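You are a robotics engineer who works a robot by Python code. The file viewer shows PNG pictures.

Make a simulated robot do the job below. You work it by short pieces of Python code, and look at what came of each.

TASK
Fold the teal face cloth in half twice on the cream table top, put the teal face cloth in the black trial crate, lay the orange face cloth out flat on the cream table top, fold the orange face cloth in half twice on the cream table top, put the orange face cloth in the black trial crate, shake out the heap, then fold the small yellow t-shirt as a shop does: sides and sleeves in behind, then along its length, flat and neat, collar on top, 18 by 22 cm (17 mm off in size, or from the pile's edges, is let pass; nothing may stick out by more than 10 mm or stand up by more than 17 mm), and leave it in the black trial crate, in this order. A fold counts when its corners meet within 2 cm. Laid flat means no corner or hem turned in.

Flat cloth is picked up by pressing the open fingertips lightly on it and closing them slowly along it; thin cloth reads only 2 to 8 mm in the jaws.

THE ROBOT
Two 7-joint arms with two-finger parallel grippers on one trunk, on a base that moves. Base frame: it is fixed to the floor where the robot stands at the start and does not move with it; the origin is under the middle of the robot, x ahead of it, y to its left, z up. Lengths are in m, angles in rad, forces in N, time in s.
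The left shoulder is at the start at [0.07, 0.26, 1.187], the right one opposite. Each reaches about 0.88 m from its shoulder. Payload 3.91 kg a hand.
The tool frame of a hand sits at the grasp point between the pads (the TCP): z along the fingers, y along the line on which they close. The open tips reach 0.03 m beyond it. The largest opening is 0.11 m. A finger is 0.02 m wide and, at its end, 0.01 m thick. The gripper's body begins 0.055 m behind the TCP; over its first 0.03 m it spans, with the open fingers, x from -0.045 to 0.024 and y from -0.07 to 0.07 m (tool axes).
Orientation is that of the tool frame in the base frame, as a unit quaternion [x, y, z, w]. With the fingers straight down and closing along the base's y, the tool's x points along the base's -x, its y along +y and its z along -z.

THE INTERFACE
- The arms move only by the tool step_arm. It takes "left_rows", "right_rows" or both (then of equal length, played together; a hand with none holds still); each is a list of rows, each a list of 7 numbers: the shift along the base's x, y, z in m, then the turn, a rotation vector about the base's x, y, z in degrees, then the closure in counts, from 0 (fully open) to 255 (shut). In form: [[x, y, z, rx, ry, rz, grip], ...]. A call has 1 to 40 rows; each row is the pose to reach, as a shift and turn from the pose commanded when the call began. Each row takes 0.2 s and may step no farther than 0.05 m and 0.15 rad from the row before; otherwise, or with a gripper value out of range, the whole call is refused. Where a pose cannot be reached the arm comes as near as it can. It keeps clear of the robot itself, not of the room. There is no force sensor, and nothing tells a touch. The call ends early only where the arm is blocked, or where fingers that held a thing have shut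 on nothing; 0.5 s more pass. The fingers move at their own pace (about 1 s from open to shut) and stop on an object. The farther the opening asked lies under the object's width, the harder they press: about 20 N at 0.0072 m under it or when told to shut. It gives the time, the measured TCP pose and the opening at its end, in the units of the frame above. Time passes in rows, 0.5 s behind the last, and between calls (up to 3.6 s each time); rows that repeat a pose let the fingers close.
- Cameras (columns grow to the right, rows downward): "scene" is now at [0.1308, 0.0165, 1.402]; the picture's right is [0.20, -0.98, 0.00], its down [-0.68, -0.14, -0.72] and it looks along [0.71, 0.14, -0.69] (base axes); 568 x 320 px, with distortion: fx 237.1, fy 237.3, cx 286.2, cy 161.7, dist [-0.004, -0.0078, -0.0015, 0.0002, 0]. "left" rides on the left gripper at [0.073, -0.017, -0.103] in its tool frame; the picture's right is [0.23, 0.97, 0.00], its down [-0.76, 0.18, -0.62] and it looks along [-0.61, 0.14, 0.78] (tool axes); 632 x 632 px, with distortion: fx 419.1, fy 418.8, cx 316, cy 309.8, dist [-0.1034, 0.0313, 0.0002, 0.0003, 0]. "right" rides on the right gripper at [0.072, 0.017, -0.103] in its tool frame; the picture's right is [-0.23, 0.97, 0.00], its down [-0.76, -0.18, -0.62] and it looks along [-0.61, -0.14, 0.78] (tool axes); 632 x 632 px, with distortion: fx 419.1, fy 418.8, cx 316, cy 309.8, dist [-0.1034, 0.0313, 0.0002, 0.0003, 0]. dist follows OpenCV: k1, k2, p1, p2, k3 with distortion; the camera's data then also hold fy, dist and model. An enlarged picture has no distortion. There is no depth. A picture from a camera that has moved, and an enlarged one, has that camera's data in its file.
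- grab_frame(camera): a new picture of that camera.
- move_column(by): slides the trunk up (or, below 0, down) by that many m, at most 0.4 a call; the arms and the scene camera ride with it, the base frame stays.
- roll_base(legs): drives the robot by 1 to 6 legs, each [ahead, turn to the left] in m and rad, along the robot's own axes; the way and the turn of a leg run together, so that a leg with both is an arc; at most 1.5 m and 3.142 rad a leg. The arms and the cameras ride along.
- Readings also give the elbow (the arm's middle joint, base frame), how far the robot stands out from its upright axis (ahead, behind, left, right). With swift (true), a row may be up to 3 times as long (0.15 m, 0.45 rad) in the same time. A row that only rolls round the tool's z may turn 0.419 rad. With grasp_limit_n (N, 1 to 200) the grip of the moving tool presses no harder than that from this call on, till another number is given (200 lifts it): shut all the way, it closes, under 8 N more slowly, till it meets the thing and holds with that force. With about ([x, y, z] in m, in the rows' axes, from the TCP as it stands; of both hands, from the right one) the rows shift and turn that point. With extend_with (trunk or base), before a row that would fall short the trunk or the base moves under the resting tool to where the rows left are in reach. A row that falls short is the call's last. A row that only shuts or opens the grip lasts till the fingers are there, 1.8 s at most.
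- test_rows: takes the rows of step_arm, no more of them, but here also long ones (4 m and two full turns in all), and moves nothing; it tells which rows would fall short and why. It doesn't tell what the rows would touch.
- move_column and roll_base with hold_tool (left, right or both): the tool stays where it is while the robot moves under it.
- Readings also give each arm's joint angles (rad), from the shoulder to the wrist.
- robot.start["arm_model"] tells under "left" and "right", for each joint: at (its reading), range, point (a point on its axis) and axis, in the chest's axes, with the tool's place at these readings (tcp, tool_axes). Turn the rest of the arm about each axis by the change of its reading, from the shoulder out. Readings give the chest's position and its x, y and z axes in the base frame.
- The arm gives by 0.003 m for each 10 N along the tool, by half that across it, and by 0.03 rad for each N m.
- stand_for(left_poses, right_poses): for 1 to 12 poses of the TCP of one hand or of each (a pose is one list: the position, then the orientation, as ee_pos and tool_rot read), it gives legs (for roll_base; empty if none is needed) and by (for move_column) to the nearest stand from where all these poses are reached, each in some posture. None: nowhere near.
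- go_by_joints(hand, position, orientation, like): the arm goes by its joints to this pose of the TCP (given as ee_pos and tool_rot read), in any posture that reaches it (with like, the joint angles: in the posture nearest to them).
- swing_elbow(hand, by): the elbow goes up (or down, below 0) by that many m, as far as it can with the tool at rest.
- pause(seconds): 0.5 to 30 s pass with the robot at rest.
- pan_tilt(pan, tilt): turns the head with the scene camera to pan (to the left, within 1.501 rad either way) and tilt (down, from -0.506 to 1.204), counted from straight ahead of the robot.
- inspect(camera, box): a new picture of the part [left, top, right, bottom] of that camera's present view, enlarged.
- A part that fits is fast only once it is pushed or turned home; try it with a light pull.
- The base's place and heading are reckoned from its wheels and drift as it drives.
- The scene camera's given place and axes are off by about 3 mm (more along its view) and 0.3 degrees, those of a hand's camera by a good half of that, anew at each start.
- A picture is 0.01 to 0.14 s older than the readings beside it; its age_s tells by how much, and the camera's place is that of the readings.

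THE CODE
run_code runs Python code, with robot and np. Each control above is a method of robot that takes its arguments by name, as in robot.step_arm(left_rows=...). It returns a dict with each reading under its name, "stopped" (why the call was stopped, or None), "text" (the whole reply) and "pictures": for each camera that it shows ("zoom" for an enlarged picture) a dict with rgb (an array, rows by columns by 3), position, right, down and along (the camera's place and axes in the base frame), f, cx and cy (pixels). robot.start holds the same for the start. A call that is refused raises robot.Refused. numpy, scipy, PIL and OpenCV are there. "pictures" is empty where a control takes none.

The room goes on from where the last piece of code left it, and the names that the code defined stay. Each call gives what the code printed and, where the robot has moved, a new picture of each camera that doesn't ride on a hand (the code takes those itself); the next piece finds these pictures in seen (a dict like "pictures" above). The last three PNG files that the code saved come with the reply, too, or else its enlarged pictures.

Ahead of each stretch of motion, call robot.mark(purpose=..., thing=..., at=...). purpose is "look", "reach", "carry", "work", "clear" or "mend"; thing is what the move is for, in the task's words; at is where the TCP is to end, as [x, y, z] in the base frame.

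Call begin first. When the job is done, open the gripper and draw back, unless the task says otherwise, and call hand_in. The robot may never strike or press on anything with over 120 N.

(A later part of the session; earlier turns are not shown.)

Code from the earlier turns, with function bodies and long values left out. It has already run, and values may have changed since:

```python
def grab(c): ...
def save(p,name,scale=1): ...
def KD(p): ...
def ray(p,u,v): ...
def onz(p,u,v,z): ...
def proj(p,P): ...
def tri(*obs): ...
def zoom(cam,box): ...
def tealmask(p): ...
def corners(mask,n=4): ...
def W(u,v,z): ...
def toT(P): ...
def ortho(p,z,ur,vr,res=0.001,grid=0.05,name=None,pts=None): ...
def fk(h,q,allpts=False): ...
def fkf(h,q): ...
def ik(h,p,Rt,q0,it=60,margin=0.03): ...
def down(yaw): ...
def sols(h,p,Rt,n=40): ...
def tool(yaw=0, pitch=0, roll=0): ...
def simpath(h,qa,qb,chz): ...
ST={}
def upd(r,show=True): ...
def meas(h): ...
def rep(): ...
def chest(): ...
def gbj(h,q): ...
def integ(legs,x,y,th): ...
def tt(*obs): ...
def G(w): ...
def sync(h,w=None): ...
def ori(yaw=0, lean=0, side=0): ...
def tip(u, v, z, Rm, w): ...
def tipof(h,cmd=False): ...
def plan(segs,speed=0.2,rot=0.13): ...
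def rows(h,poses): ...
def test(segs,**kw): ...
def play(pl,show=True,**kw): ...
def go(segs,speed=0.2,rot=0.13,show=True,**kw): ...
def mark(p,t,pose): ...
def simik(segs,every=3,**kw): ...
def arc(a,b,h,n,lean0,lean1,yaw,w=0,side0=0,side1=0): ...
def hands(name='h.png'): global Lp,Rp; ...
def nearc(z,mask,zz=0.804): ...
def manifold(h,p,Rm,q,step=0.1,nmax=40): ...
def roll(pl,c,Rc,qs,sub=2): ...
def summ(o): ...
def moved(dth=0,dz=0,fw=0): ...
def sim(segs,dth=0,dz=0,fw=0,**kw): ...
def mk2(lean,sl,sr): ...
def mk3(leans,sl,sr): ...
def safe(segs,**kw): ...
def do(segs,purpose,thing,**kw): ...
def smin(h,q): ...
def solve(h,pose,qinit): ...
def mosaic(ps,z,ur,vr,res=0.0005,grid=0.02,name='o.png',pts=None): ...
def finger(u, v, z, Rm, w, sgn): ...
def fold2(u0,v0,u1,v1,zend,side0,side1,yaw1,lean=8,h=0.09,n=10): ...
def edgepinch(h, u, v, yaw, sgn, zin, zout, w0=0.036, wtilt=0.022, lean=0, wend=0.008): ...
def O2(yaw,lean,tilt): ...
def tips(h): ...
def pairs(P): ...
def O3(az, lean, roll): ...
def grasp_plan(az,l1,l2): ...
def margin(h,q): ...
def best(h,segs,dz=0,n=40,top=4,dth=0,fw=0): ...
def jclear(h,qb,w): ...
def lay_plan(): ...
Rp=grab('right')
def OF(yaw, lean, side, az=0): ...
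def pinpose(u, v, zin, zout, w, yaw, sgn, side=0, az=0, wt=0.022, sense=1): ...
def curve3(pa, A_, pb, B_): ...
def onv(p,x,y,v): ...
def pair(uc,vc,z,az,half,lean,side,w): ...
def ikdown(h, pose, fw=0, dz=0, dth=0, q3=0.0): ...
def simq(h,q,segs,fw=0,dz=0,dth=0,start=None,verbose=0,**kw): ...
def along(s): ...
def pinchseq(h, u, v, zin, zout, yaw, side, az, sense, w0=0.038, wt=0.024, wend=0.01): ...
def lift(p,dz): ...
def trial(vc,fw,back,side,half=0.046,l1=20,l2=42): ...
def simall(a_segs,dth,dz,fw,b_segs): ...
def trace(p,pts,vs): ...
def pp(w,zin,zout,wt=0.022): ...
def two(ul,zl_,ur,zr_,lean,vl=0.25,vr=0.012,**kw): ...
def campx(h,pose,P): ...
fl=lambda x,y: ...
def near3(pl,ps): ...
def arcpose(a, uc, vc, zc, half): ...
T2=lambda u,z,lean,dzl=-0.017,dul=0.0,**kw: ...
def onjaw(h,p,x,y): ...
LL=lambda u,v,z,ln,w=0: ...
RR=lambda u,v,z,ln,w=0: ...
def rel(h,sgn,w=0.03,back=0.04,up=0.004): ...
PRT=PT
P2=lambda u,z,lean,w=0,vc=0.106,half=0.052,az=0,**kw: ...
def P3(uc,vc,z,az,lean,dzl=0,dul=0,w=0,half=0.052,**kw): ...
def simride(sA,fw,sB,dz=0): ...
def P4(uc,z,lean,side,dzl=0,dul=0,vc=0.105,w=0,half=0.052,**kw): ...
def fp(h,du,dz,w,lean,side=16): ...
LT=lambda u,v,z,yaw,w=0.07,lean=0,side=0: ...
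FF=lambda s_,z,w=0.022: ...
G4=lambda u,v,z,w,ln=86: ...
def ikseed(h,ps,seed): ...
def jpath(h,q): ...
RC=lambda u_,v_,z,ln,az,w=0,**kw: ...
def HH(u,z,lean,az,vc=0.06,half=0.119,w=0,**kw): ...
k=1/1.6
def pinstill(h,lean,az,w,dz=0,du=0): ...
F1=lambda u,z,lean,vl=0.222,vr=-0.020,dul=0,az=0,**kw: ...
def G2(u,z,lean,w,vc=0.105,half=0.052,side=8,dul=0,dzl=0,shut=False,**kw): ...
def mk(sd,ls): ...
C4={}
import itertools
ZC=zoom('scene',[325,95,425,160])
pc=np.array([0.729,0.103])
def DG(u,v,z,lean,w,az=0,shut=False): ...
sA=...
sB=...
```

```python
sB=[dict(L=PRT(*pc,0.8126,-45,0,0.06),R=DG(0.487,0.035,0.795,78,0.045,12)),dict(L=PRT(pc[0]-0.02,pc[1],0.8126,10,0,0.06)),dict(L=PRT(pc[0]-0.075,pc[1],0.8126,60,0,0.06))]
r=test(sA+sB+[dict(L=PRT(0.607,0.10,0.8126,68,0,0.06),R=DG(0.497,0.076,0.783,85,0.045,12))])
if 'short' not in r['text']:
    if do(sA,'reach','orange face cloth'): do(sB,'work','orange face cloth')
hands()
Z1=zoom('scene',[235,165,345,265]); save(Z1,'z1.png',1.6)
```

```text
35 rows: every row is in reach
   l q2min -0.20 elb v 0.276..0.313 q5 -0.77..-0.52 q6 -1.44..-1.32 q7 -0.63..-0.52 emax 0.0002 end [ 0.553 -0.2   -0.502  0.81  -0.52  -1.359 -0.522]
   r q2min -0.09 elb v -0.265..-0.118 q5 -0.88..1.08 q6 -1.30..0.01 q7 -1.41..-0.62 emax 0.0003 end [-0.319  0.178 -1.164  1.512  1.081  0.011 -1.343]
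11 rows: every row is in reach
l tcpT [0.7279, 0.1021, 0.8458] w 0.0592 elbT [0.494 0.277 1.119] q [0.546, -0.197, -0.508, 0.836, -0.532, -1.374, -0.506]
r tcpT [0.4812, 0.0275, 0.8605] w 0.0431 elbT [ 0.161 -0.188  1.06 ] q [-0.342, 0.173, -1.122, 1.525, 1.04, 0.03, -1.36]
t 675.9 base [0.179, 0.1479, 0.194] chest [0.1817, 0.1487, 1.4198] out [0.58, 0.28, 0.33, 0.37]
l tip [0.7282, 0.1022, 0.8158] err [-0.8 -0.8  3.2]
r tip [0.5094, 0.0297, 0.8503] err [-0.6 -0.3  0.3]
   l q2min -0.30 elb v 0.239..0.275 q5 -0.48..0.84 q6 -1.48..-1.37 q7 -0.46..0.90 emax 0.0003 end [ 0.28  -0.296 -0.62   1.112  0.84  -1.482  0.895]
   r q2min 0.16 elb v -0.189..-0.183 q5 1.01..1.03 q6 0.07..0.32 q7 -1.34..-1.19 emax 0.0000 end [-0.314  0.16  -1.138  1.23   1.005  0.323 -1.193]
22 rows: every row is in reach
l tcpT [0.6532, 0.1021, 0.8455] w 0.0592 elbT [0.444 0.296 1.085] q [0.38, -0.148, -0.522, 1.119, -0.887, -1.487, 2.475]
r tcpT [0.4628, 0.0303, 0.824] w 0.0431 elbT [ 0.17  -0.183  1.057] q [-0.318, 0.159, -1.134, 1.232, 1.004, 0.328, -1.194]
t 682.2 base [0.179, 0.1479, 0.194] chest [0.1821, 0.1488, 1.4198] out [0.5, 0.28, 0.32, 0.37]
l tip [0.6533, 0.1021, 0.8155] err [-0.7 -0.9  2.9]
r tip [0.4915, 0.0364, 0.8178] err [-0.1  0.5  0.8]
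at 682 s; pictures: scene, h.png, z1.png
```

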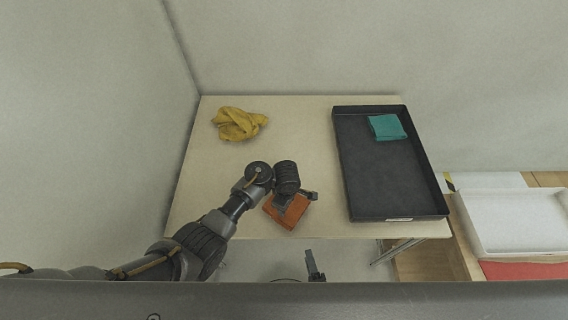

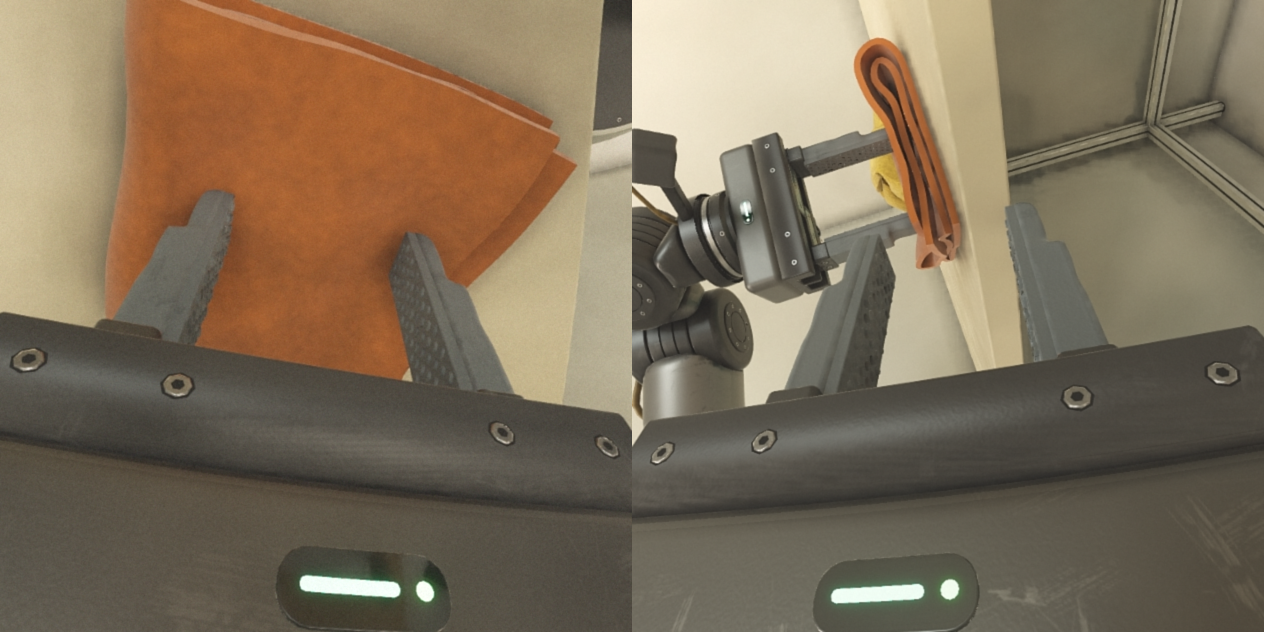

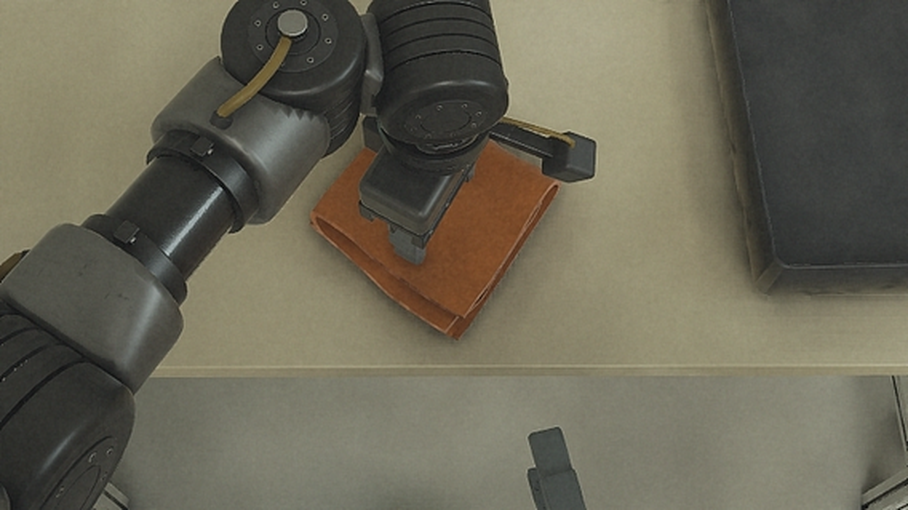

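```python
ZL=zoom('left',[480,70,610,200]);ZR=zoom('right',[260,200,350,290]);save(np.hstack([ZL['rgb'],ZR['rgb']]),'zz.png')
Z2=zoom('scene',[280,218,304,236]); save(Z2,'z2.png',1.6)
print(toT(onz(Z1,458*k,338*k,0.804)),toT(onz(Z1,310*k,215*k,0.815)),toT(onz(Z1,559*k,184*k,0.815)))
```

```text
[0.565 0.089 0.804] [0.65  0.192 0.815] [0.671 0.015 0.815]
at 682 s; pictures: zz.png, z2.png
```

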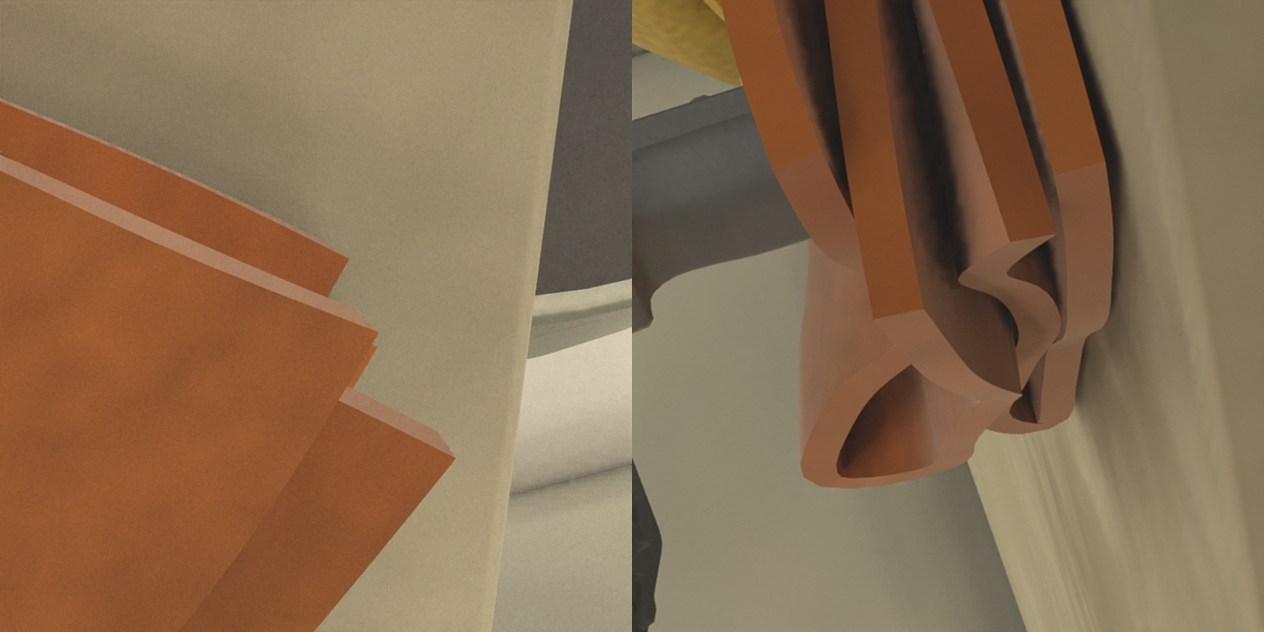

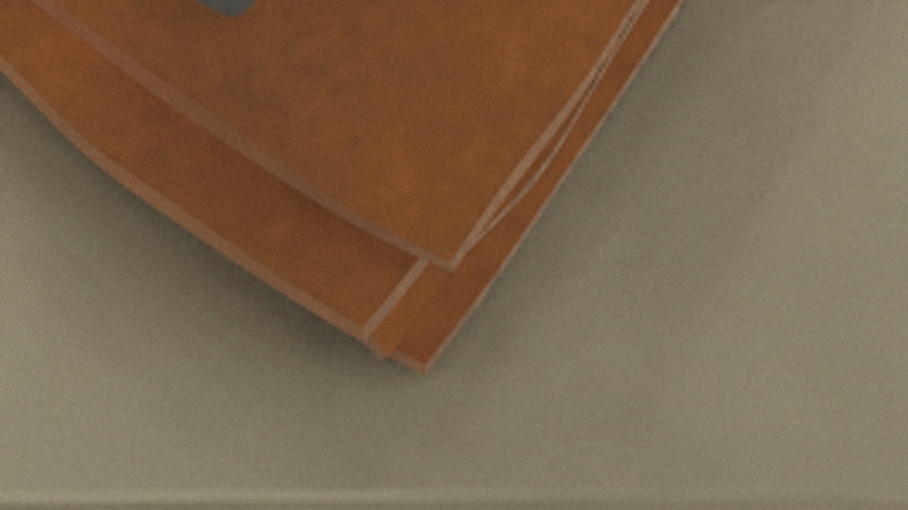

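```python
obs={'top':((373,344),(780-632,172),(451,258)),'L3':((455,458),(873-632,320),(365,330)),'L2':(None,(1010-632,241),(383,356)),'B':((348,259),(1058-632,175),(425,368))}
for nm,(l,r_,s) in obs.items():
    o_=[(ZR,*r_),(Z2,s[0]*k,s[1]*k)]+([(ZL,*l)] if l else [])
    C4[nm],e=tt(*o_);print(nm,(C4[nm]*1000).round(1),e*1000)
print({a+b:round(1000*np.linalg.norm((C4[a]-C4[b])[:2]),1) for a,b in itertools.combinations(C4,2)})
```

```text
top [573.4  85.3 827.5] [0.5 0.6 0.3]
L3 [565.2  97.  823.5] [1.  1.3 0.7]
L2 [565.2  94.2 811.1] [1.4 1.4]
B [565.   88.2 805.6] [1.  1.4 0.7]
{'BL2': np.float64(6.0), 'BL3': np.float64(8.8), 'Btop': np.float64(8.9), 'L2L3': np.float64(2.8), 'L2top': np.float64(12.1), 'L3top': np.float64(14.3)}
at 682 s; pictures: none, as the robot has not moved
```

```python
sC=[dict(L=PRT(pc[0]-0.075-0.049,pc[1],0.8126,60,0,0.06),R=DG(0.495,0.075,0.786,82,0.047,9),v=0.08)]
azm=-60
sD=[dict(L=tip(0.607,0.106,0.845,OF(60-azm-8,6,0,azm),0.06),v=0.12),dict(L=tip(0.63,0.16,0.875,OF(60,30,0,azm),0.05),R=DG(0.503,0.085,0.783,85,0.047,9)),dict(L=tip(0.66,0.25,0.90,OF(-20,42,0,-30),0.05)),dict(L=tip(0.68,0.30,0.92,OF(-90,42,0,0),0.05))]
sim(sC+sD);r=test(sC+sD)
```

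```text
l q2min -0.18 elb v 0.290..0.579 q5 -1.26..0.74 q6 -1.62..-0.87 q7 -0.68..2.52 emax 0.0003 end [ 0.543  0.663 -1.602  1.988  0.738 -1.258 -0.68 ]
   r q2min -0.13 elb v -0.166..-0.076 q5 1.02..1.07 q6 0.36..0.65 q7 -1.18..-1.07 emax 0.0003 end [-0.268 -0.133 -0.972  0.779  1.065  0.651 -1.067]
29 rows: left hand would fall short: row 6 (row 6: the arm would meet the robot's body; short by 0.012 m and 0.07 rad; another posture of the arm reaches the last pose; with extend_with the robot looks for a place from which the rows are in reach)
at 682 s; pictures: scene
```

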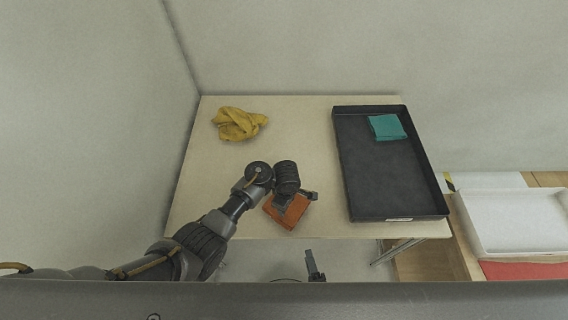

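```python
def score(segs,h,**kw):
    o=roll(plan(segs,**kw),*moved())[h];Q=np.array([r_[0] for r_ in o]);E=np.array([r_[2] for r_ in o])
    return E[:,1].max(),Q[:,4].min(),Q[:,5].min(),Q[:,1].min(),max(r_[1] for r_ in o),Q[-1]
def LO(u,v,z,paz,lean,laz,w=0.05): return tip(u,v,z,OF(paz-laz,lean,0,laz),w)   # paz: spin about the vertical, laz: direction of the lean
res=[]
for laz in (-50,-25,0):
  for l1 in (6,14):
    for u1 in (0.62,0.66):
      for l2 in (22,34):
        sD=[dict(L=LO(0.61,0.106,0.835,55,3,laz,0.06),v=0.12),dict(L=LO(u1+0.02,0.14,0.845,35,l1+6,laz)),dict(L=LO(0.72,0.22,0.855,-25,l2,laz*0.7)),dict(L=LO(0.73,0.29,0.89,-90,38,0))]
        s=score(sC+sD,'left');res.append((s[0],laz,l1,u1,l2,s))
res.sort(key=lambda x:x[0])
for x in res[:6]: print(x[1:5],np.round(x[5][:5],3),x[5][5])
```

```text
(0, 14, 0.62, 34) [ 0.475 -1.022 -1.627 -0.147  0.   ] [ 1.328  0.324 -2.409  1.778 -0.47  -1.036  1.228]
(0, 14, 0.66, 34) [ 0.481 -1.015 -1.627 -0.147  0.   ] [ 1.309  0.347 -2.373  1.778 -0.469 -1.043  1.186]
(0, 6, 0.62, 34) [ 0.488 -1.129 -1.627 -0.147  0.   ] [ 1.283  0.378 -2.323  1.779 -0.467 -1.053  1.128]
(0, 6, 0.66, 34) [ 0.492 -1.067 -1.627 -0.147  0.   ] [ 1.267  0.395 -2.294  1.779 -0.465 -1.058  1.095]
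(0, 14, 0.62, 22) [ 0.521 -1.076 -1.627 -0.147  0.   ] [ 1.145  0.494 -2.093  1.78  -0.442 -1.094  0.868]
(0, 14, 0.66, 22) [ 0.522 -1.038 -1.627 -0.147  0.   ] [ 1.142  0.496 -2.088  1.78  -0.441 -1.095  0.863]
at 682 s; pictures: none, as the robot has not moved
```

```python
sL=[dict(L=LO(0.618,0.108,0.838,58,3,0,0.06),R=DG(0.503,0.085,0.783,85,0.047,9),v=0.1)]
r=test(sC+sL)
if 'short' not in r['text']:
    if do(sC,'work','orange face cloth'): do(sL,'clear','orange face cloth')
Lid=tip(0.70,0.29,0.92,OF(-90,38,0,0),0.06)
q,e=ikseed('left',Lid,[0.1,0,-0.3,1.6,0,-1.1,-1.3]);print(q,e);jpath('left',q)
```

```text
6 rows: left hand would fall short: row 6 (row 6: the arm would meet the robot's body; short by 0.007 m and 0.017 rad; another posture of the arm reaches the last pose; with extend_with the robot looks for a place from which the rows are in reach)
[ 0.053  0.315 -0.729  1.939  0.625 -1.229 -1.395] 0.00011986374952311449
  tip min [0.652 0.102 0.815] max [0.714 0.29  0.92 ] elb v 0.296 0.466
at 682 s; pictures: scene
```

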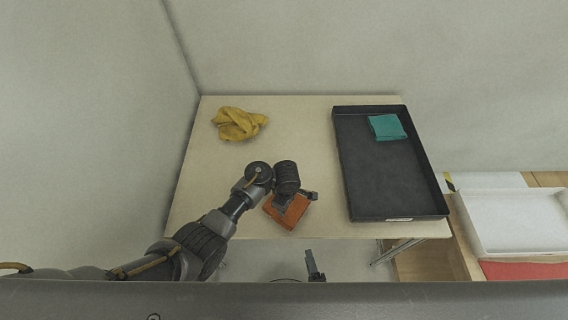

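```python
for L_ in [LO(0.63,0.125,0.836,58,3,0,0.06),LO(0.625,0.12,0.836,55,8,-60,0.06),LO(0.62,0.115,0.834,58,8,-30,0.06),LO(0.64,0.11,0.836,58,0,0,0.06)]:
    r=test(sC+[dict(L=L_,v=0.1)])
for sd in ([0.1,0,-0.3,1.6,0,-1.1,-1.3],[0.0,-0.1,0.0,1.8,0,-1.1,-1.5]):
  for Lid in (tip(0.70,0.27,0.92,OF(-90,42,0,0),0.06),tip(0.72,0.25,0.92,OF(-90,42,0,0),0.06)):
    q,e=ikseed('left',Lid,sd);print(q,e);jpath('left',q)
```

```text
6 rows: every row is in reach
6 rows: every row is in reach
6 rows: every row is in reach
7 rows: every row is in reach
[ 0.045  0.258 -0.794  1.912  0.818 -1.119 -1.552] 0.0001545866344045458
  tip min [0.652 0.102 0.815] max [0.718 0.27  0.92 ] elb v 0.296 0.443
[ 0.122  0.234 -0.848  1.839  0.821 -1.135 -1.505] 0.000139730006619601
  tip min [0.652 0.102 0.815] max [0.731 0.25  0.92 ] elb v 0.296 0.433
[-0.089  0.021 -0.488  1.918  0.725 -1.038 -1.854] 6.44978160180212e-05
  tip min [0.652 0.095 0.815] max [0.716 0.27  0.92 ] elb v 0.296 0.362
[-0.015  0.009 -0.547  1.843  0.774 -1.04  -1.837] 4.818189745243217e-05
  tip min [0.652 0.094 0.815] max [0.732 0.25  0.92 ] elb v 0.296 0.355
at 682 s; pictures: scene
```

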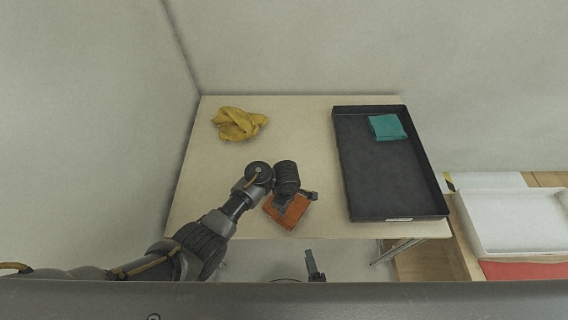

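```python
sL=[dict(L=LO(0.607,0.106,0.823,60,2,-45,0.06),v=0.1),dict(L=LO(0.635,0.135,0.848,52,8,-45,0.06),R=DG(0.503,0.085,0.783,85,0.047,9),v=0.12)]
r=test(sC+sL)
if 'short' not in r['text']:
    if do(sC,'work','orange face cloth'): do(sL,'clear','orange face cloth')
Lid=tip(0.72,0.27,0.93,OF(-90,42,0,0),0.06)
q,e=ikseed('left',Lid,[0.0,-0.1,0.0,1.8,0,-1.1,-1.5]);print(q,e);jpath('left',q)
hands()
```

```text
7 rows: every row is in reach
   l q2min -0.14 elb v 0.298..0.300 q5 -0.93..-0.89 q6 -1.56..-1.50 q7 2.49..2.52 emax 0.0002 end [ 0.252 -0.138 -0.517  1.279 -0.931 -1.562  2.521]
   r q2min -0.04 elb v -0.166..-0.107 q5 1.02..1.06 q6 0.36..0.51 q7 -1.18..-1.12 emax 0.0001 end [-0.295 -0.045 -1.053  0.947  1.058  0.506 -1.124]
4 rows: every row is in reach
l tcpT [0.6044, 0.1022, 0.8456] w 0.0592 elbT [0.421 0.3   1.074] q [0.314, -0.136, -0.536, 1.218, -1.196, -1.522, 2.8]
r tcpT [0.4682, 0.0714, 0.814] w 0.0462 elbT [ 0.18  -0.106  1.055] q [-0.297, -0.047, -1.047, 0.944, 1.056, 0.517, -1.122]
t 684.4 base [0.1789, 0.1479, 0.194] chest [0.1816, 0.1493, 1.4197] out [0.46, 0.28, 0.32, 0.32]
l tip [0.6045, 0.1022, 0.8156] err [-0.5 -0.8  3. ]
r tip [0.4976, 0.076, 0.81] err [-0.7  0.5  0.7]
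   l q2min -0.13 elb v 0.303..0.318 q5 -1.43..-1.23 q6 -1.53..-1.51 q7 2.71..2.80 emax 0.0001 end [ 0.285 -0.103 -0.351  1.388 -1.427 -1.511  2.713]
   r q2min -0.13 elb v -0.107..-0.076 q5 1.05..1.06 q6 0.51..0.65 q7 -1.13..-1.07 emax 0.0002 end [-0.268 -0.13  -0.973  0.784  1.064  0.648 -1.069]
3 rows: every row is in reach
l tcpT [0.6306, 0.1375, 0.8789] w 0.0595 elbT [0.399 0.309 1.065] q [0.243, -0.133, -0.295, 1.417, -1.34, -1.56, 2.574]
r tcpT [0.4741, 0.0789, 0.8106] w 0.0462 elbT [ 0.192 -0.081  1.057] q [-0.274, -0.117, -0.986, 0.808, 1.063, 0.628, -1.082]
t 685.7 base [0.179, 0.1479, 0.194] chest [0.1822, 0.1485, 1.4209] out [0.48, 0.28, 0.32, 0.32]
l tip [0.6333, 0.1346, 0.8492] err [-1.7 -0.4  1.2]
r tip [0.5036, 0.0836, 0.8077] err [-1.4 -1.7  1.3]
[-0.027  0.038 -0.503  1.893  0.727 -1.08  -1.826] 9.460737772916577e-05
  tip min [0.633 0.123 0.85 ] max [0.727 0.27  0.93 ] elb v 0.308 0.367
at 686 s; pictures: scene, h.png
```

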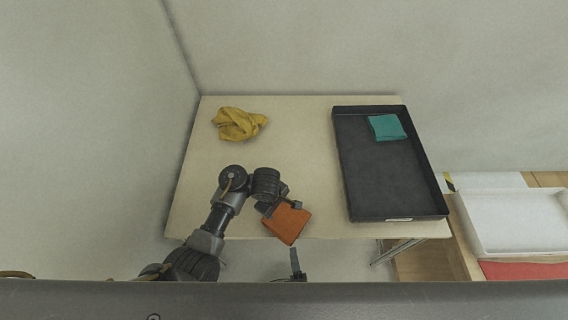

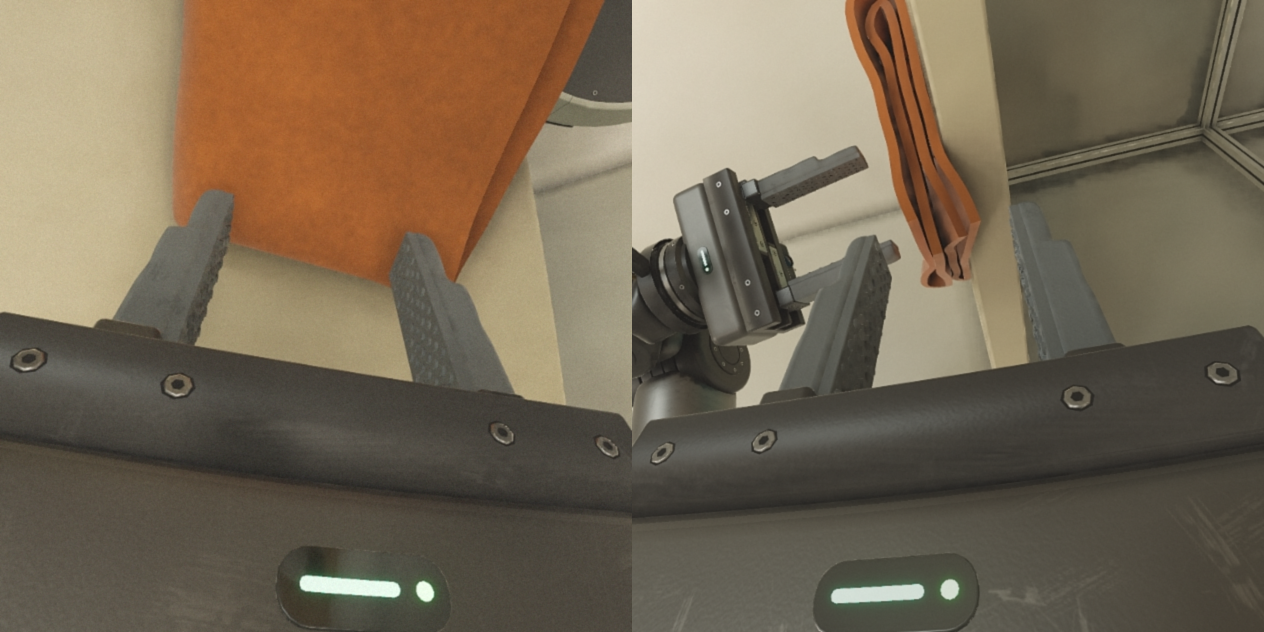

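```python
c_,Rc_=chest();qa=np.array(ST['left_joint angles'])
zs=[]
for s_ in np.linspace(0,1,21):
    f=fkf('left',qa+(q-qa)*s_);zs.append(min(toT(c_+Rc_@(f[0]+0.03*f[1][:,2]+sg*0.04*f[1][:,1]))[2] for sg in (1,-1)))
print(np.round(zs,3))
if min(zs)>0.835:
    mark('clear','orange face cloth',Lid);gbj('left',q);sync('left')
Z2=zoom('scene',[255,195,325,255]); save(Z2,'z2.png',1.6)
ZR=zoom('right',[250,170,390,310]);save(ZR,'zz.png')
```

```text
[0.844 0.845 0.846 0.847 0.849 0.851 0.854 0.859 0.864 0.871 0.878 0.886 0.89  0.891 0.893 0.894 0.895 0.897 0.899 0.901 0.903]
l tcpT [0.7001, 0.2698, 0.9524] w 0.0595 elbT [0.301 0.375 1.042] q [-0.017, 0.059, -0.529, 1.895, 0.735, -1.089, -1.801]
r tcpT [0.4741, 0.0791, 0.8106] w 0.0462 elbT [ 0.192 -0.081  1.057] q [-0.274, -0.117, -0.988, 0.81, 1.063, 0.625, -1.082]
t 691.7 base [0.179, 0.1479, 0.194] chest [0.1821, 0.1488, 1.4206] out [0.54, 0.28, 0.34, 0.32]
at 692 s; pictures: scene, z2.png, zz.png
```

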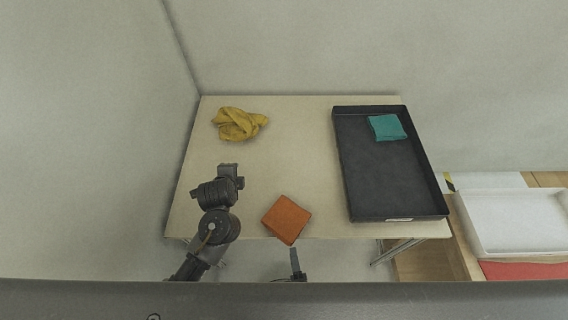

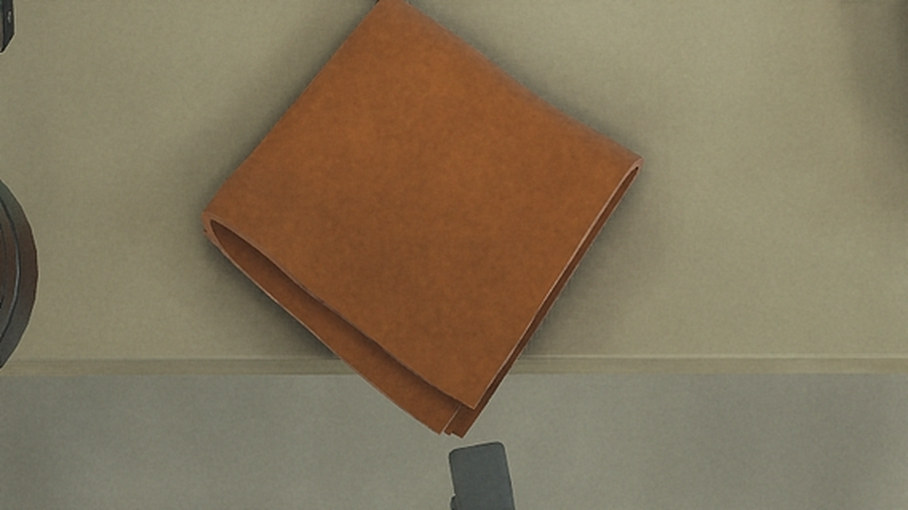

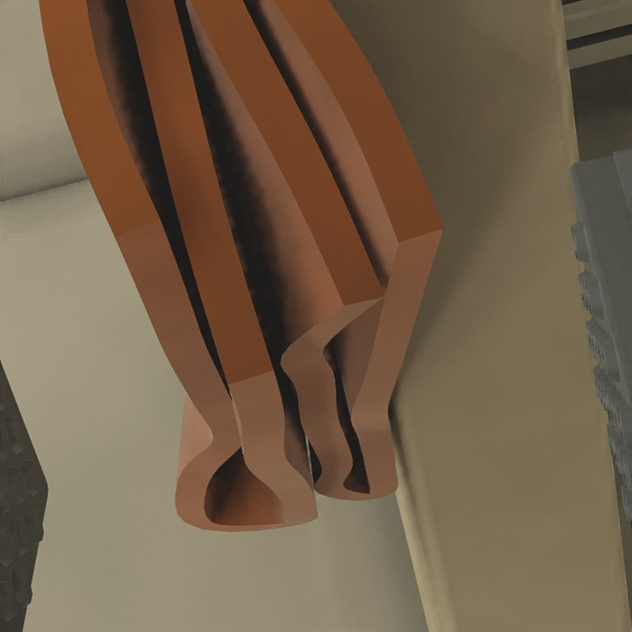

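```python
print('top',tt((ZR,120,237),(Z2,474*k,405*k)),'L3',tt((ZR,231,385),(Z2,441*k,431*k)),'B',tt((ZR,399,243),(Z2,462*k,436*k)))
print(toT(onz(Z2,203*k,215*k,0.815)),toT(onz(Z2,643*k,159*k,0.815)),toT(onz(Z2,250*k,358*k,0.8003)))
gs=[dict(R=DG(0.541,0.092,0.783,86,0.047,9),v=0.08),dict(R=DG(0.5405,0.092,0.797,83,0.03,9),n=2),dict(R=DG(0.540,0.092,0.8015,81,0.011,9,True),n=3)]
up_=[RC(0.56,0.085,0.86,78,9,v=0.12),RC(0.62,0.06,0.96,72,9),RC(0.74,-0.02,1.03,70,15),RC(0.87,-0.12,1.035,68,22)]
sB=[RC(1.045,-0.165,1.03,68,28),RC(1.045,-0.165,0.965,66,30),RC(0.99,-0.21,0.88,58,35),RC(0.95,-0.245,0.826,52,40)]
o=simride(gs+up_,0.14,sB)
```

```text
top (array([0.524, 0.085, 0.822]), array([0.001, 0.001])) L3 (array([0.516, 0.098, 0.815]), array([0.001, 0.001])) B (array([0.518, 0.089, 0.798]), array([0.001, 0.001]))
[0.602 0.194 0.815] [0.624 0.013 0.815] [0.548 0.174 0.8  ]
   r q2min -0.17 elb v -0.380..-0.062 q5 -0.03..1.05 q6 -0.70..0.67 q7 -1.65..-0.67 emax 0.0003 end [ 0.492  0.705 -0.887  1.679 -0.027 -0.444 -0.673]
fw 0.14 dz 0
   r q2min 0.66 elb v -0.393..-0.369 q5 -0.29..-0.11 q6 -0.30..0.31 q7 -0.84..-0.63 emax 0.0001 end [ 0.558  0.699 -1.086  0.915 -0.292  0.312 -0.842]
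at 692 s; pictures: none, as the robot has not moved
```

```python
gs=[dict(R=DG(0.541,0.093,0.783,86,0.047,8),v=0.08),dict(R=DG(0.5405,0.093,0.797,83,0.032,8),n=2),dict(R=DG(0.540,0.093,0.8015,81,0.011,8,True),n=3)]
do(gs,'reach','orange face cloth')
Z2=zoom('scene',[255,195,325,255]); save(Z2,'z2.png',1.6)
ZR=zoom('right',[200,100,420,320]);save(ZR,'zz.png')
```

```text
r q2min -0.20 elb v -0.085..-0.054 q5 1.02..1.05 q6 0.45..0.69 q7 -1.13..-1.06 emax 0.0001 end [-0.216 -0.104 -1.03   0.884  1.024  0.452 -1.133]
8 rows: right hand would fall short: row 1, 2, 3, 4 (row 1: the arm would meet the robot's body; short by 0.01 m and 0.0 rad; another posture of the arm reaches the last pose; with extend_with the robot looks for a place from which the rows are in reach)
NOT MOVED
at 692 s; pictures: scene, z2.png, zz.png
```

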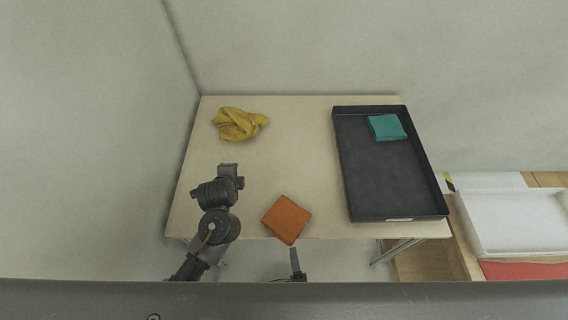

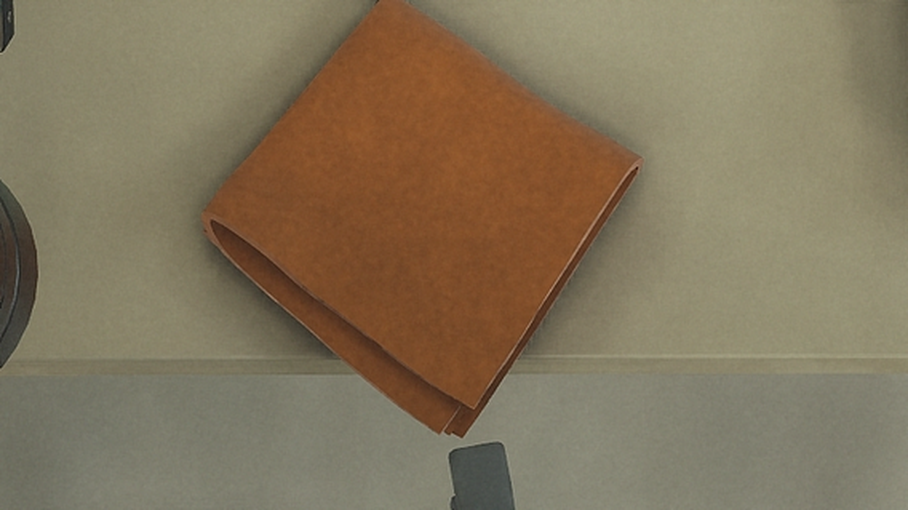

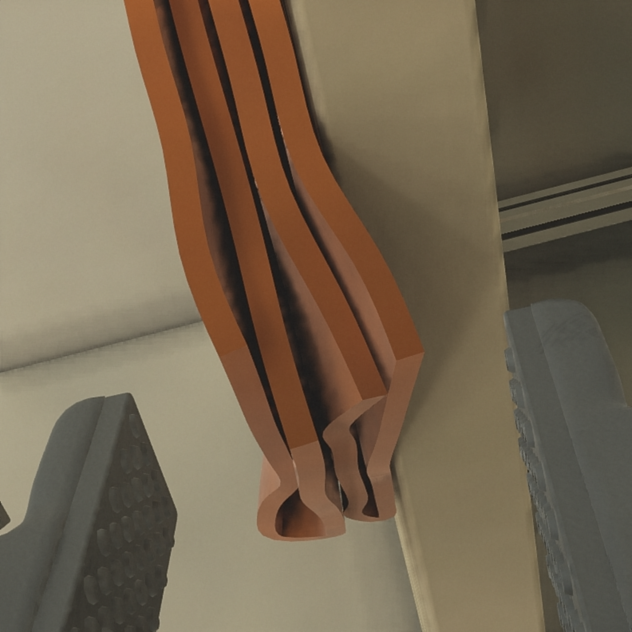

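```python
for az_,ln,z0 in [(14,83,0.787),(18,83,0.787),(12,80,0.788)]:
    gs=[dict(R=DG(0.539,0.094,z0,ln,0.047,az_),v=0.08),dict(R=DG(0.5395,0.094,0.797,ln-1,0.032,az_),n=2),dict(R=DG(0.5395,0.094,0.8015,80,0.011,az_,True),n=3)]
    print(az_,ln);r=test(gs)
```

```text
14 83
8 rows: every row is in reach
18 83
8 rows: every row is in reach
12 80
8 rows: every row is in reach
at 692 s; pictures: scene
```

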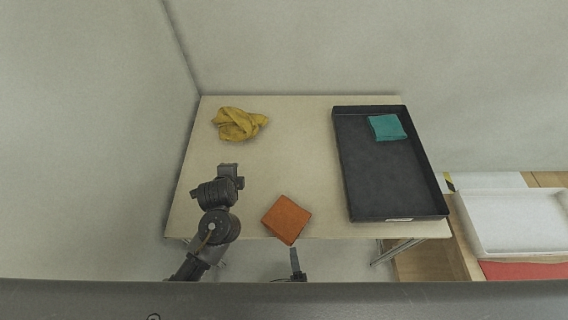

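```python
az_=12
gs=[dict(R=DG(0.540,0.094,0.786,82,0.047,az_),v=0.08),dict(R=DG(0.540,0.094,0.797,81,0.032,az_),n=2),dict(R=DG(0.540,0.094,0.8015,80,0.011,az_,True),n=3)]
do(gs,'reach','orange face cloth')
Z2=zoom('scene',[255,195,325,255]); save(Z2,'z2.png',1.6)
ZR=zoom('right',[200,100,420,320]);save(ZR,'zz.png')
```

```text
r q2min -0.10 elb v -0.113..-0.086 q5 0.98..1.04 q6 0.39..0.58 q7 -1.16..-1.09 emax 0.0002 end [-0.207 -0.03  -1.091  0.976  0.975  0.386 -1.162]
8 rows: every row is in reach
l tcpT [0.7001, 0.2698, 0.9526] w 0.0595 elbT [0.301 0.375 1.042] q [-0.017, 0.059, -0.529, 1.895, 0.735, -1.089, -1.799]
r tcpT [0.5108, 0.0868, 0.8143] w 0.0099 elbT [ 0.21  -0.116  1.049] q [-0.215, -0.019, -1.091, 1.004, 0.97, 0.377, -1.178]
t 693.8 base [0.179, 0.1479, 0.194] chest [0.182, 0.1488, 1.4207] out [0.54, 0.28, 0.34, 0.33]
r tip [0.5397, 0.0929, 0.809] err [-1.3 -1.3  2.1]
at 694 s; pictures: scene, z2.png, zz.png
```

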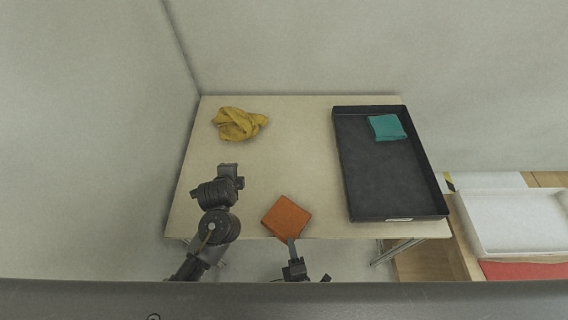

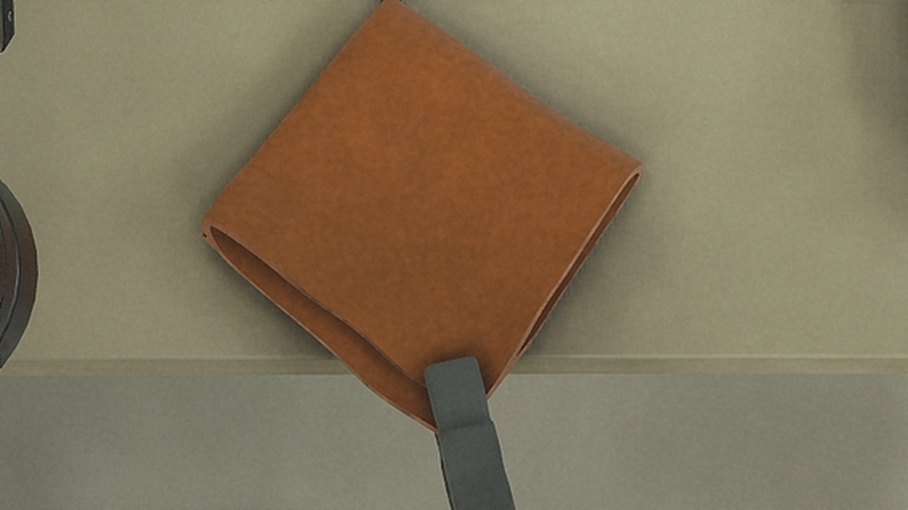

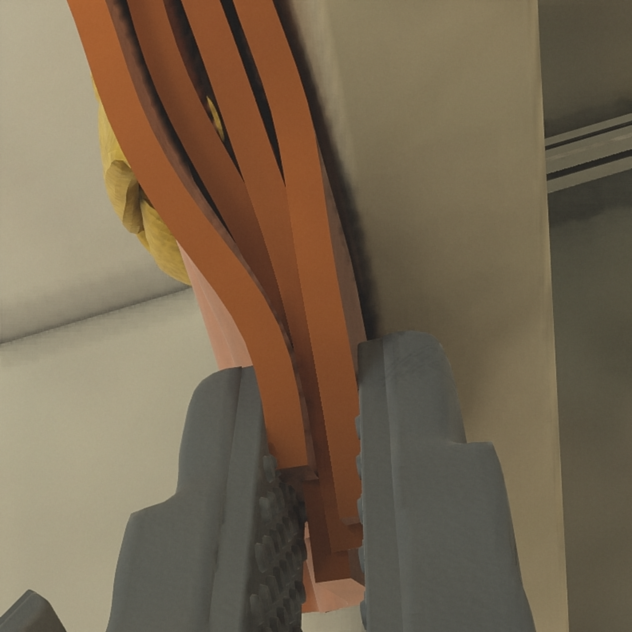

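```python
up_=[RC(0.555,0.093,0.86,77,12,v=0.12),RC(0.61,0.09,0.95,72,12,v=0.17),RC(0.685,0.06,1.04,68,16),RC(0.795,-0.175,1.06,66,36)]
sB=[RC(0.94,-0.183,0.975,62,42),RC(0.885,-0.228,0.89,56,44),RC(0.828,-0.272,0.828,52,44)]
o=simride(up_,0.14,sB+[RC(0.85,-0.25,0.8225,52,49),RC(0.972,-0.247,0.8225,52,49)])
if do(up_,'carry','orange face cloth'):
    robot.mark(purpose='carry',thing='orange face cloth',at=W(0.915,-0.19,1.07).tolist())
    upd(robot.roll_base(legs=[[0.14,0]]));sync('left');sync('right');print(tipof('left'),tipof('right'))
hands()
Z1=zoom('scene',[320,110,440,210]); save(Z1,'z1.png',1.6)
```

```text
r q2min 0.02 elb v -0.465..-0.132 q5 -0.15..0.97 q6 -0.79..0.29 q7 -1.76..-0.54 emax 0.0001 end [ 0.493  1.034 -0.948  1.836 -0.15  -0.156 -0.536]
fw 0.14 dz 0
   r q2min 0.55 elb v -0.460..-0.329 q5 -0.36..-0.12 q6 -0.08..0.66 q7 -0.91..-0.58 emax 0.0003 end [ 0.749  0.553 -1.317  0.492 -0.357  0.657 -0.911]
   r q2min 0.02 elb v -0.465..-0.132 q5 -0.15..0.97 q6 -0.79..0.28 q7 -1.76..-0.54 emax 0.0001 end [ 0.494  1.034 -0.949  1.836 -0.15  -0.156 -0.535]
18 rows: every row is in reach
l tcpT [0.6998, 0.2701, 0.9523] w 0.0595 elbT [0.301 0.375 1.042] q [-0.019, 0.059, -0.527, 1.895, 0.733, -1.087, -1.799]
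r tcpT [0.7707, -0.1928, 1.074] w 0.0096 elbT [ 0.389 -0.467  1.242] q [0.492, 1.044, -0.949, 1.85, -0.152, -0.169, -0.525]
t 698.1 base [0.179, 0.1479, 0.194] chest [0.1819, 0.1492, 1.4207] out [0.6, 0.28, 0.34, 0.66]
r tip [0.793, -0.177, 1.0616] err [-2.  -2.   1.6]
l tcpT [0.836, 0.268, 0.9515] w 0.0595 elbT [0.435 0.374 1.042] q [-0.017, 0.059, -0.527, 1.895, 0.733, -1.087, -1.799]
r tcpT [0.9073, -0.195, 1.0726] w 0.0096 elbT [ 0.523 -0.469  1.243] q [0.496, 1.044, -0.949, 1.843, -0.155, -0.157, -0.525]
t 700.0 base [0.3119, 0.1756, 0.187] chest [0.3164, 0.1746, 1.4207] out [0.6, 0.28, 0.34, 0.66]
[0.856 0.268 0.929] [ 0.929 -0.179  1.06 ]
at 701 s; pictures: scene, h.png, z1.png
```

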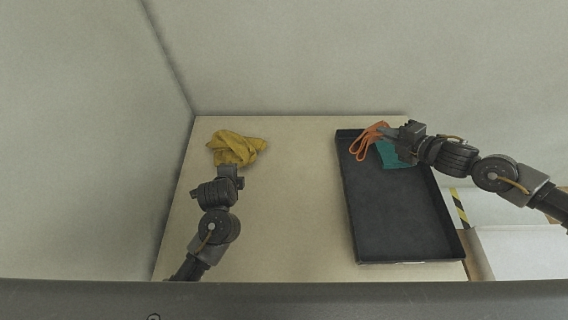

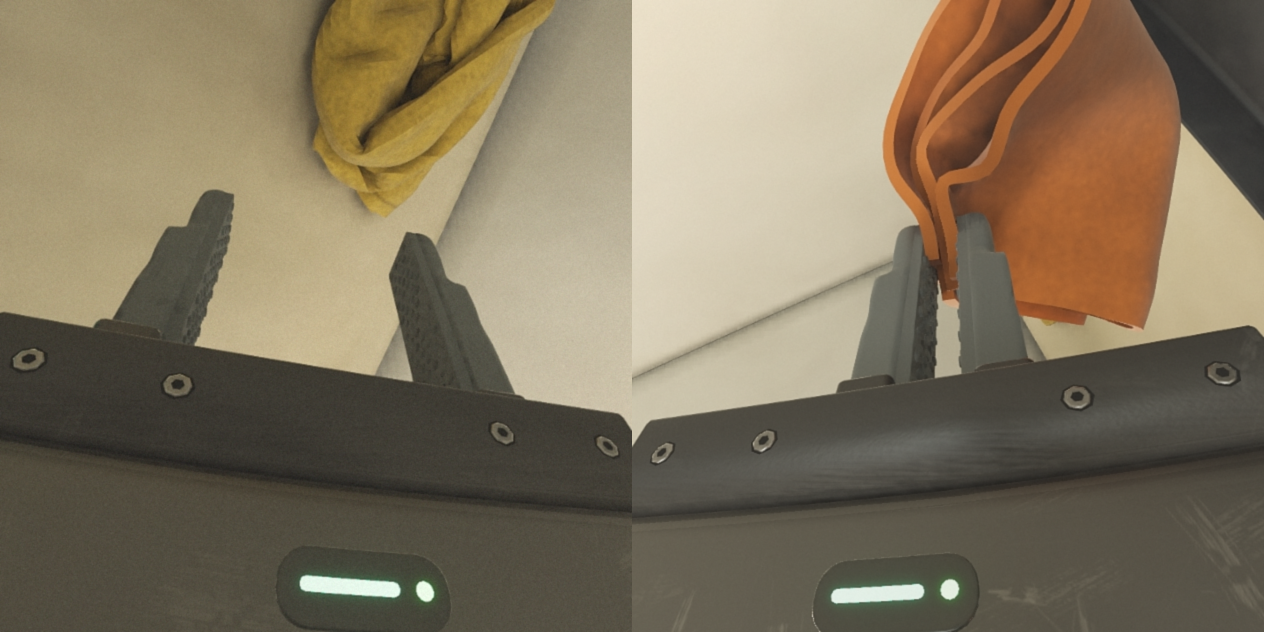

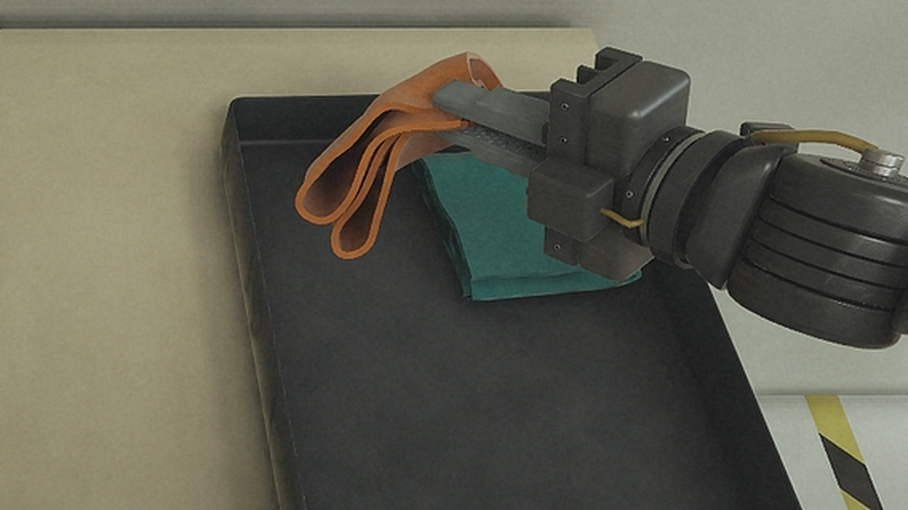

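```python
print(toT(onz(ZC,124*k,86*k,0.86)),toT(onz(Z1,231*k,99*k,0.86)));print(toT(onz(ZC,464*k,363*k,0.812)),toT(onz(Z1,469*k,301*k,0.812)))
print('left corners',tt((Z1,300*k,215*k),(Rp,1085-632,322)),tt((Z1,345*k,258*k),(Rp,1143-632,329)))
sB=[RC(0.935,-0.195,0.985,63,42,v=0.15),RC(0.90,-0.225,0.93,59,44,v=0.15),RC(0.855,-0.258,0.865,55,45,v=0.13),RC(0.828,-0.277,0.829,52,45,v=0.1)]
do(sB,'carry','orange face cloth')
hands()
Z1=zoom('scene',[320,120,440,230]); save(Z1,'z1.png',1.6)
```

```text
[ 1.107 -0.111  0.86 ] [ 1.105 -0.111  0.86 ]
[ 0.944 -0.285  0.812] [ 0.94  -0.284  0.812]
left corners (array([ 0.89 , -0.103,  0.997]), array([0.003, 0.003])) (array([ 0.869, -0.13 ,  0.985]), array([0., 0.]))
   r q2min 0.95 elb v -0.464..-0.446 q5 -0.20..-0.13 q6 -0.07..0.33 q7 -0.83..-0.57 emax 0.0003 end [ 0.342  0.949 -1.124  1.251 -0.135  0.329 -0.827]
13 rows: every row is in reach
l tcpT [0.8344, 0.2678, 0.9524] w 0.0595 elbT [0.435 0.373 1.042] q [-0.017, 0.059, -0.527, 1.895, 0.733, -1.087, -1.799]
r tcpT [0.8088, -0.2941, 0.8485] w 0.0096 elbT [ 0.498 -0.446  1.195] q [0.33, 0.948, -1.1, 1.251, -0.15, 0.328, -0.838]
t 705.4 base [0.3118, 0.1756, 0.187] chest [0.3141, 0.174, 1.4208] out [0.54, 0.28, 0.34, 0.63]
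r tip [0.8255, -0.2774, 0.83] err [-2.5 -0.4  1. ]
at 705 s; pictures: scene, h.png, z1.png
```

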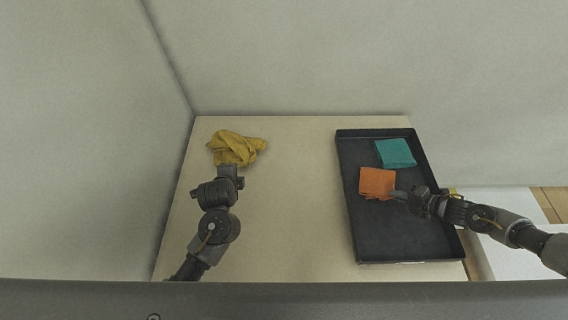

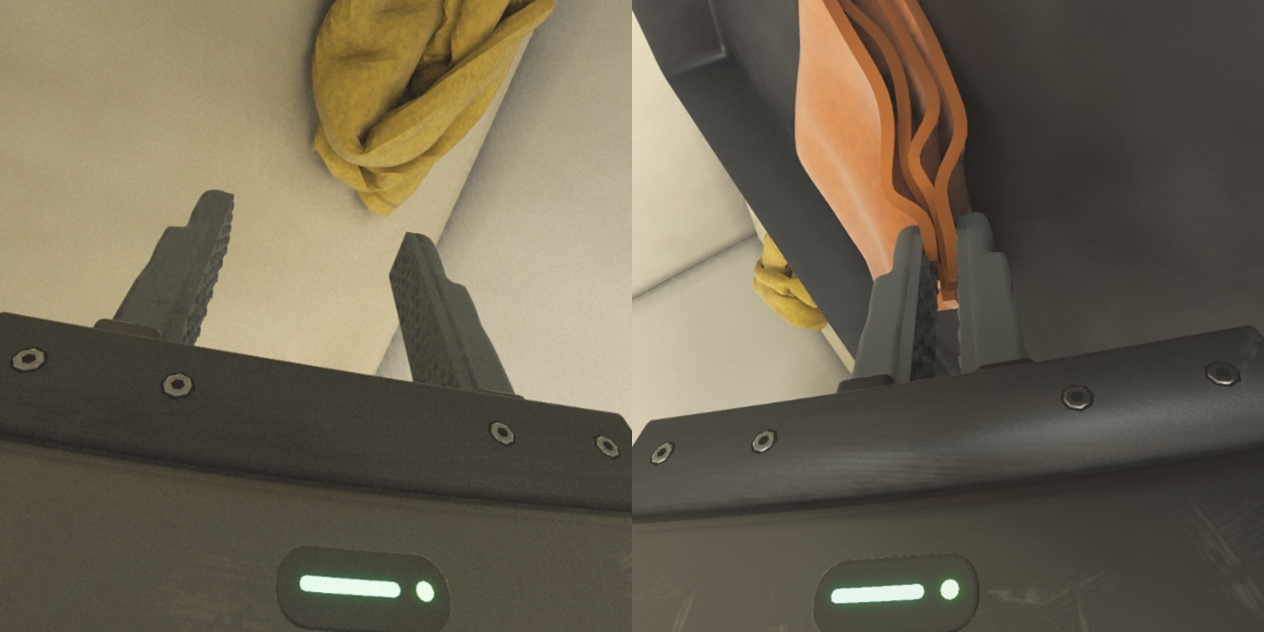

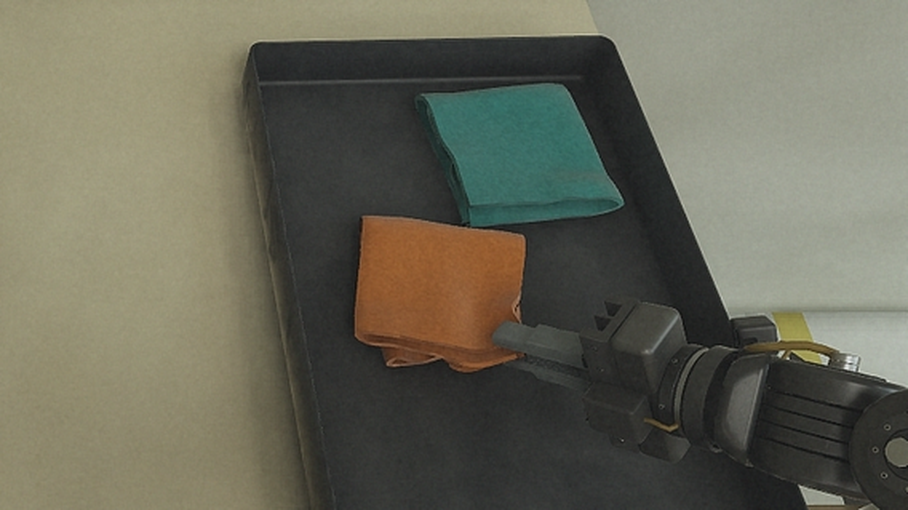

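```python
Z2=zoom('scene',[352,160,408,208]); save(Z2,'z2.png',1.9)
ZR=zoom('right',[120,0,440,320]);save(ZR,'zz.png',1.3)
mosaic([Z2],0.82,(0.76,0.98),(-0.34,-0.10),res=0.0003,grid=0.02)
```

```text
at 705 s; pictures: z2.png, zz.png, o.png
```

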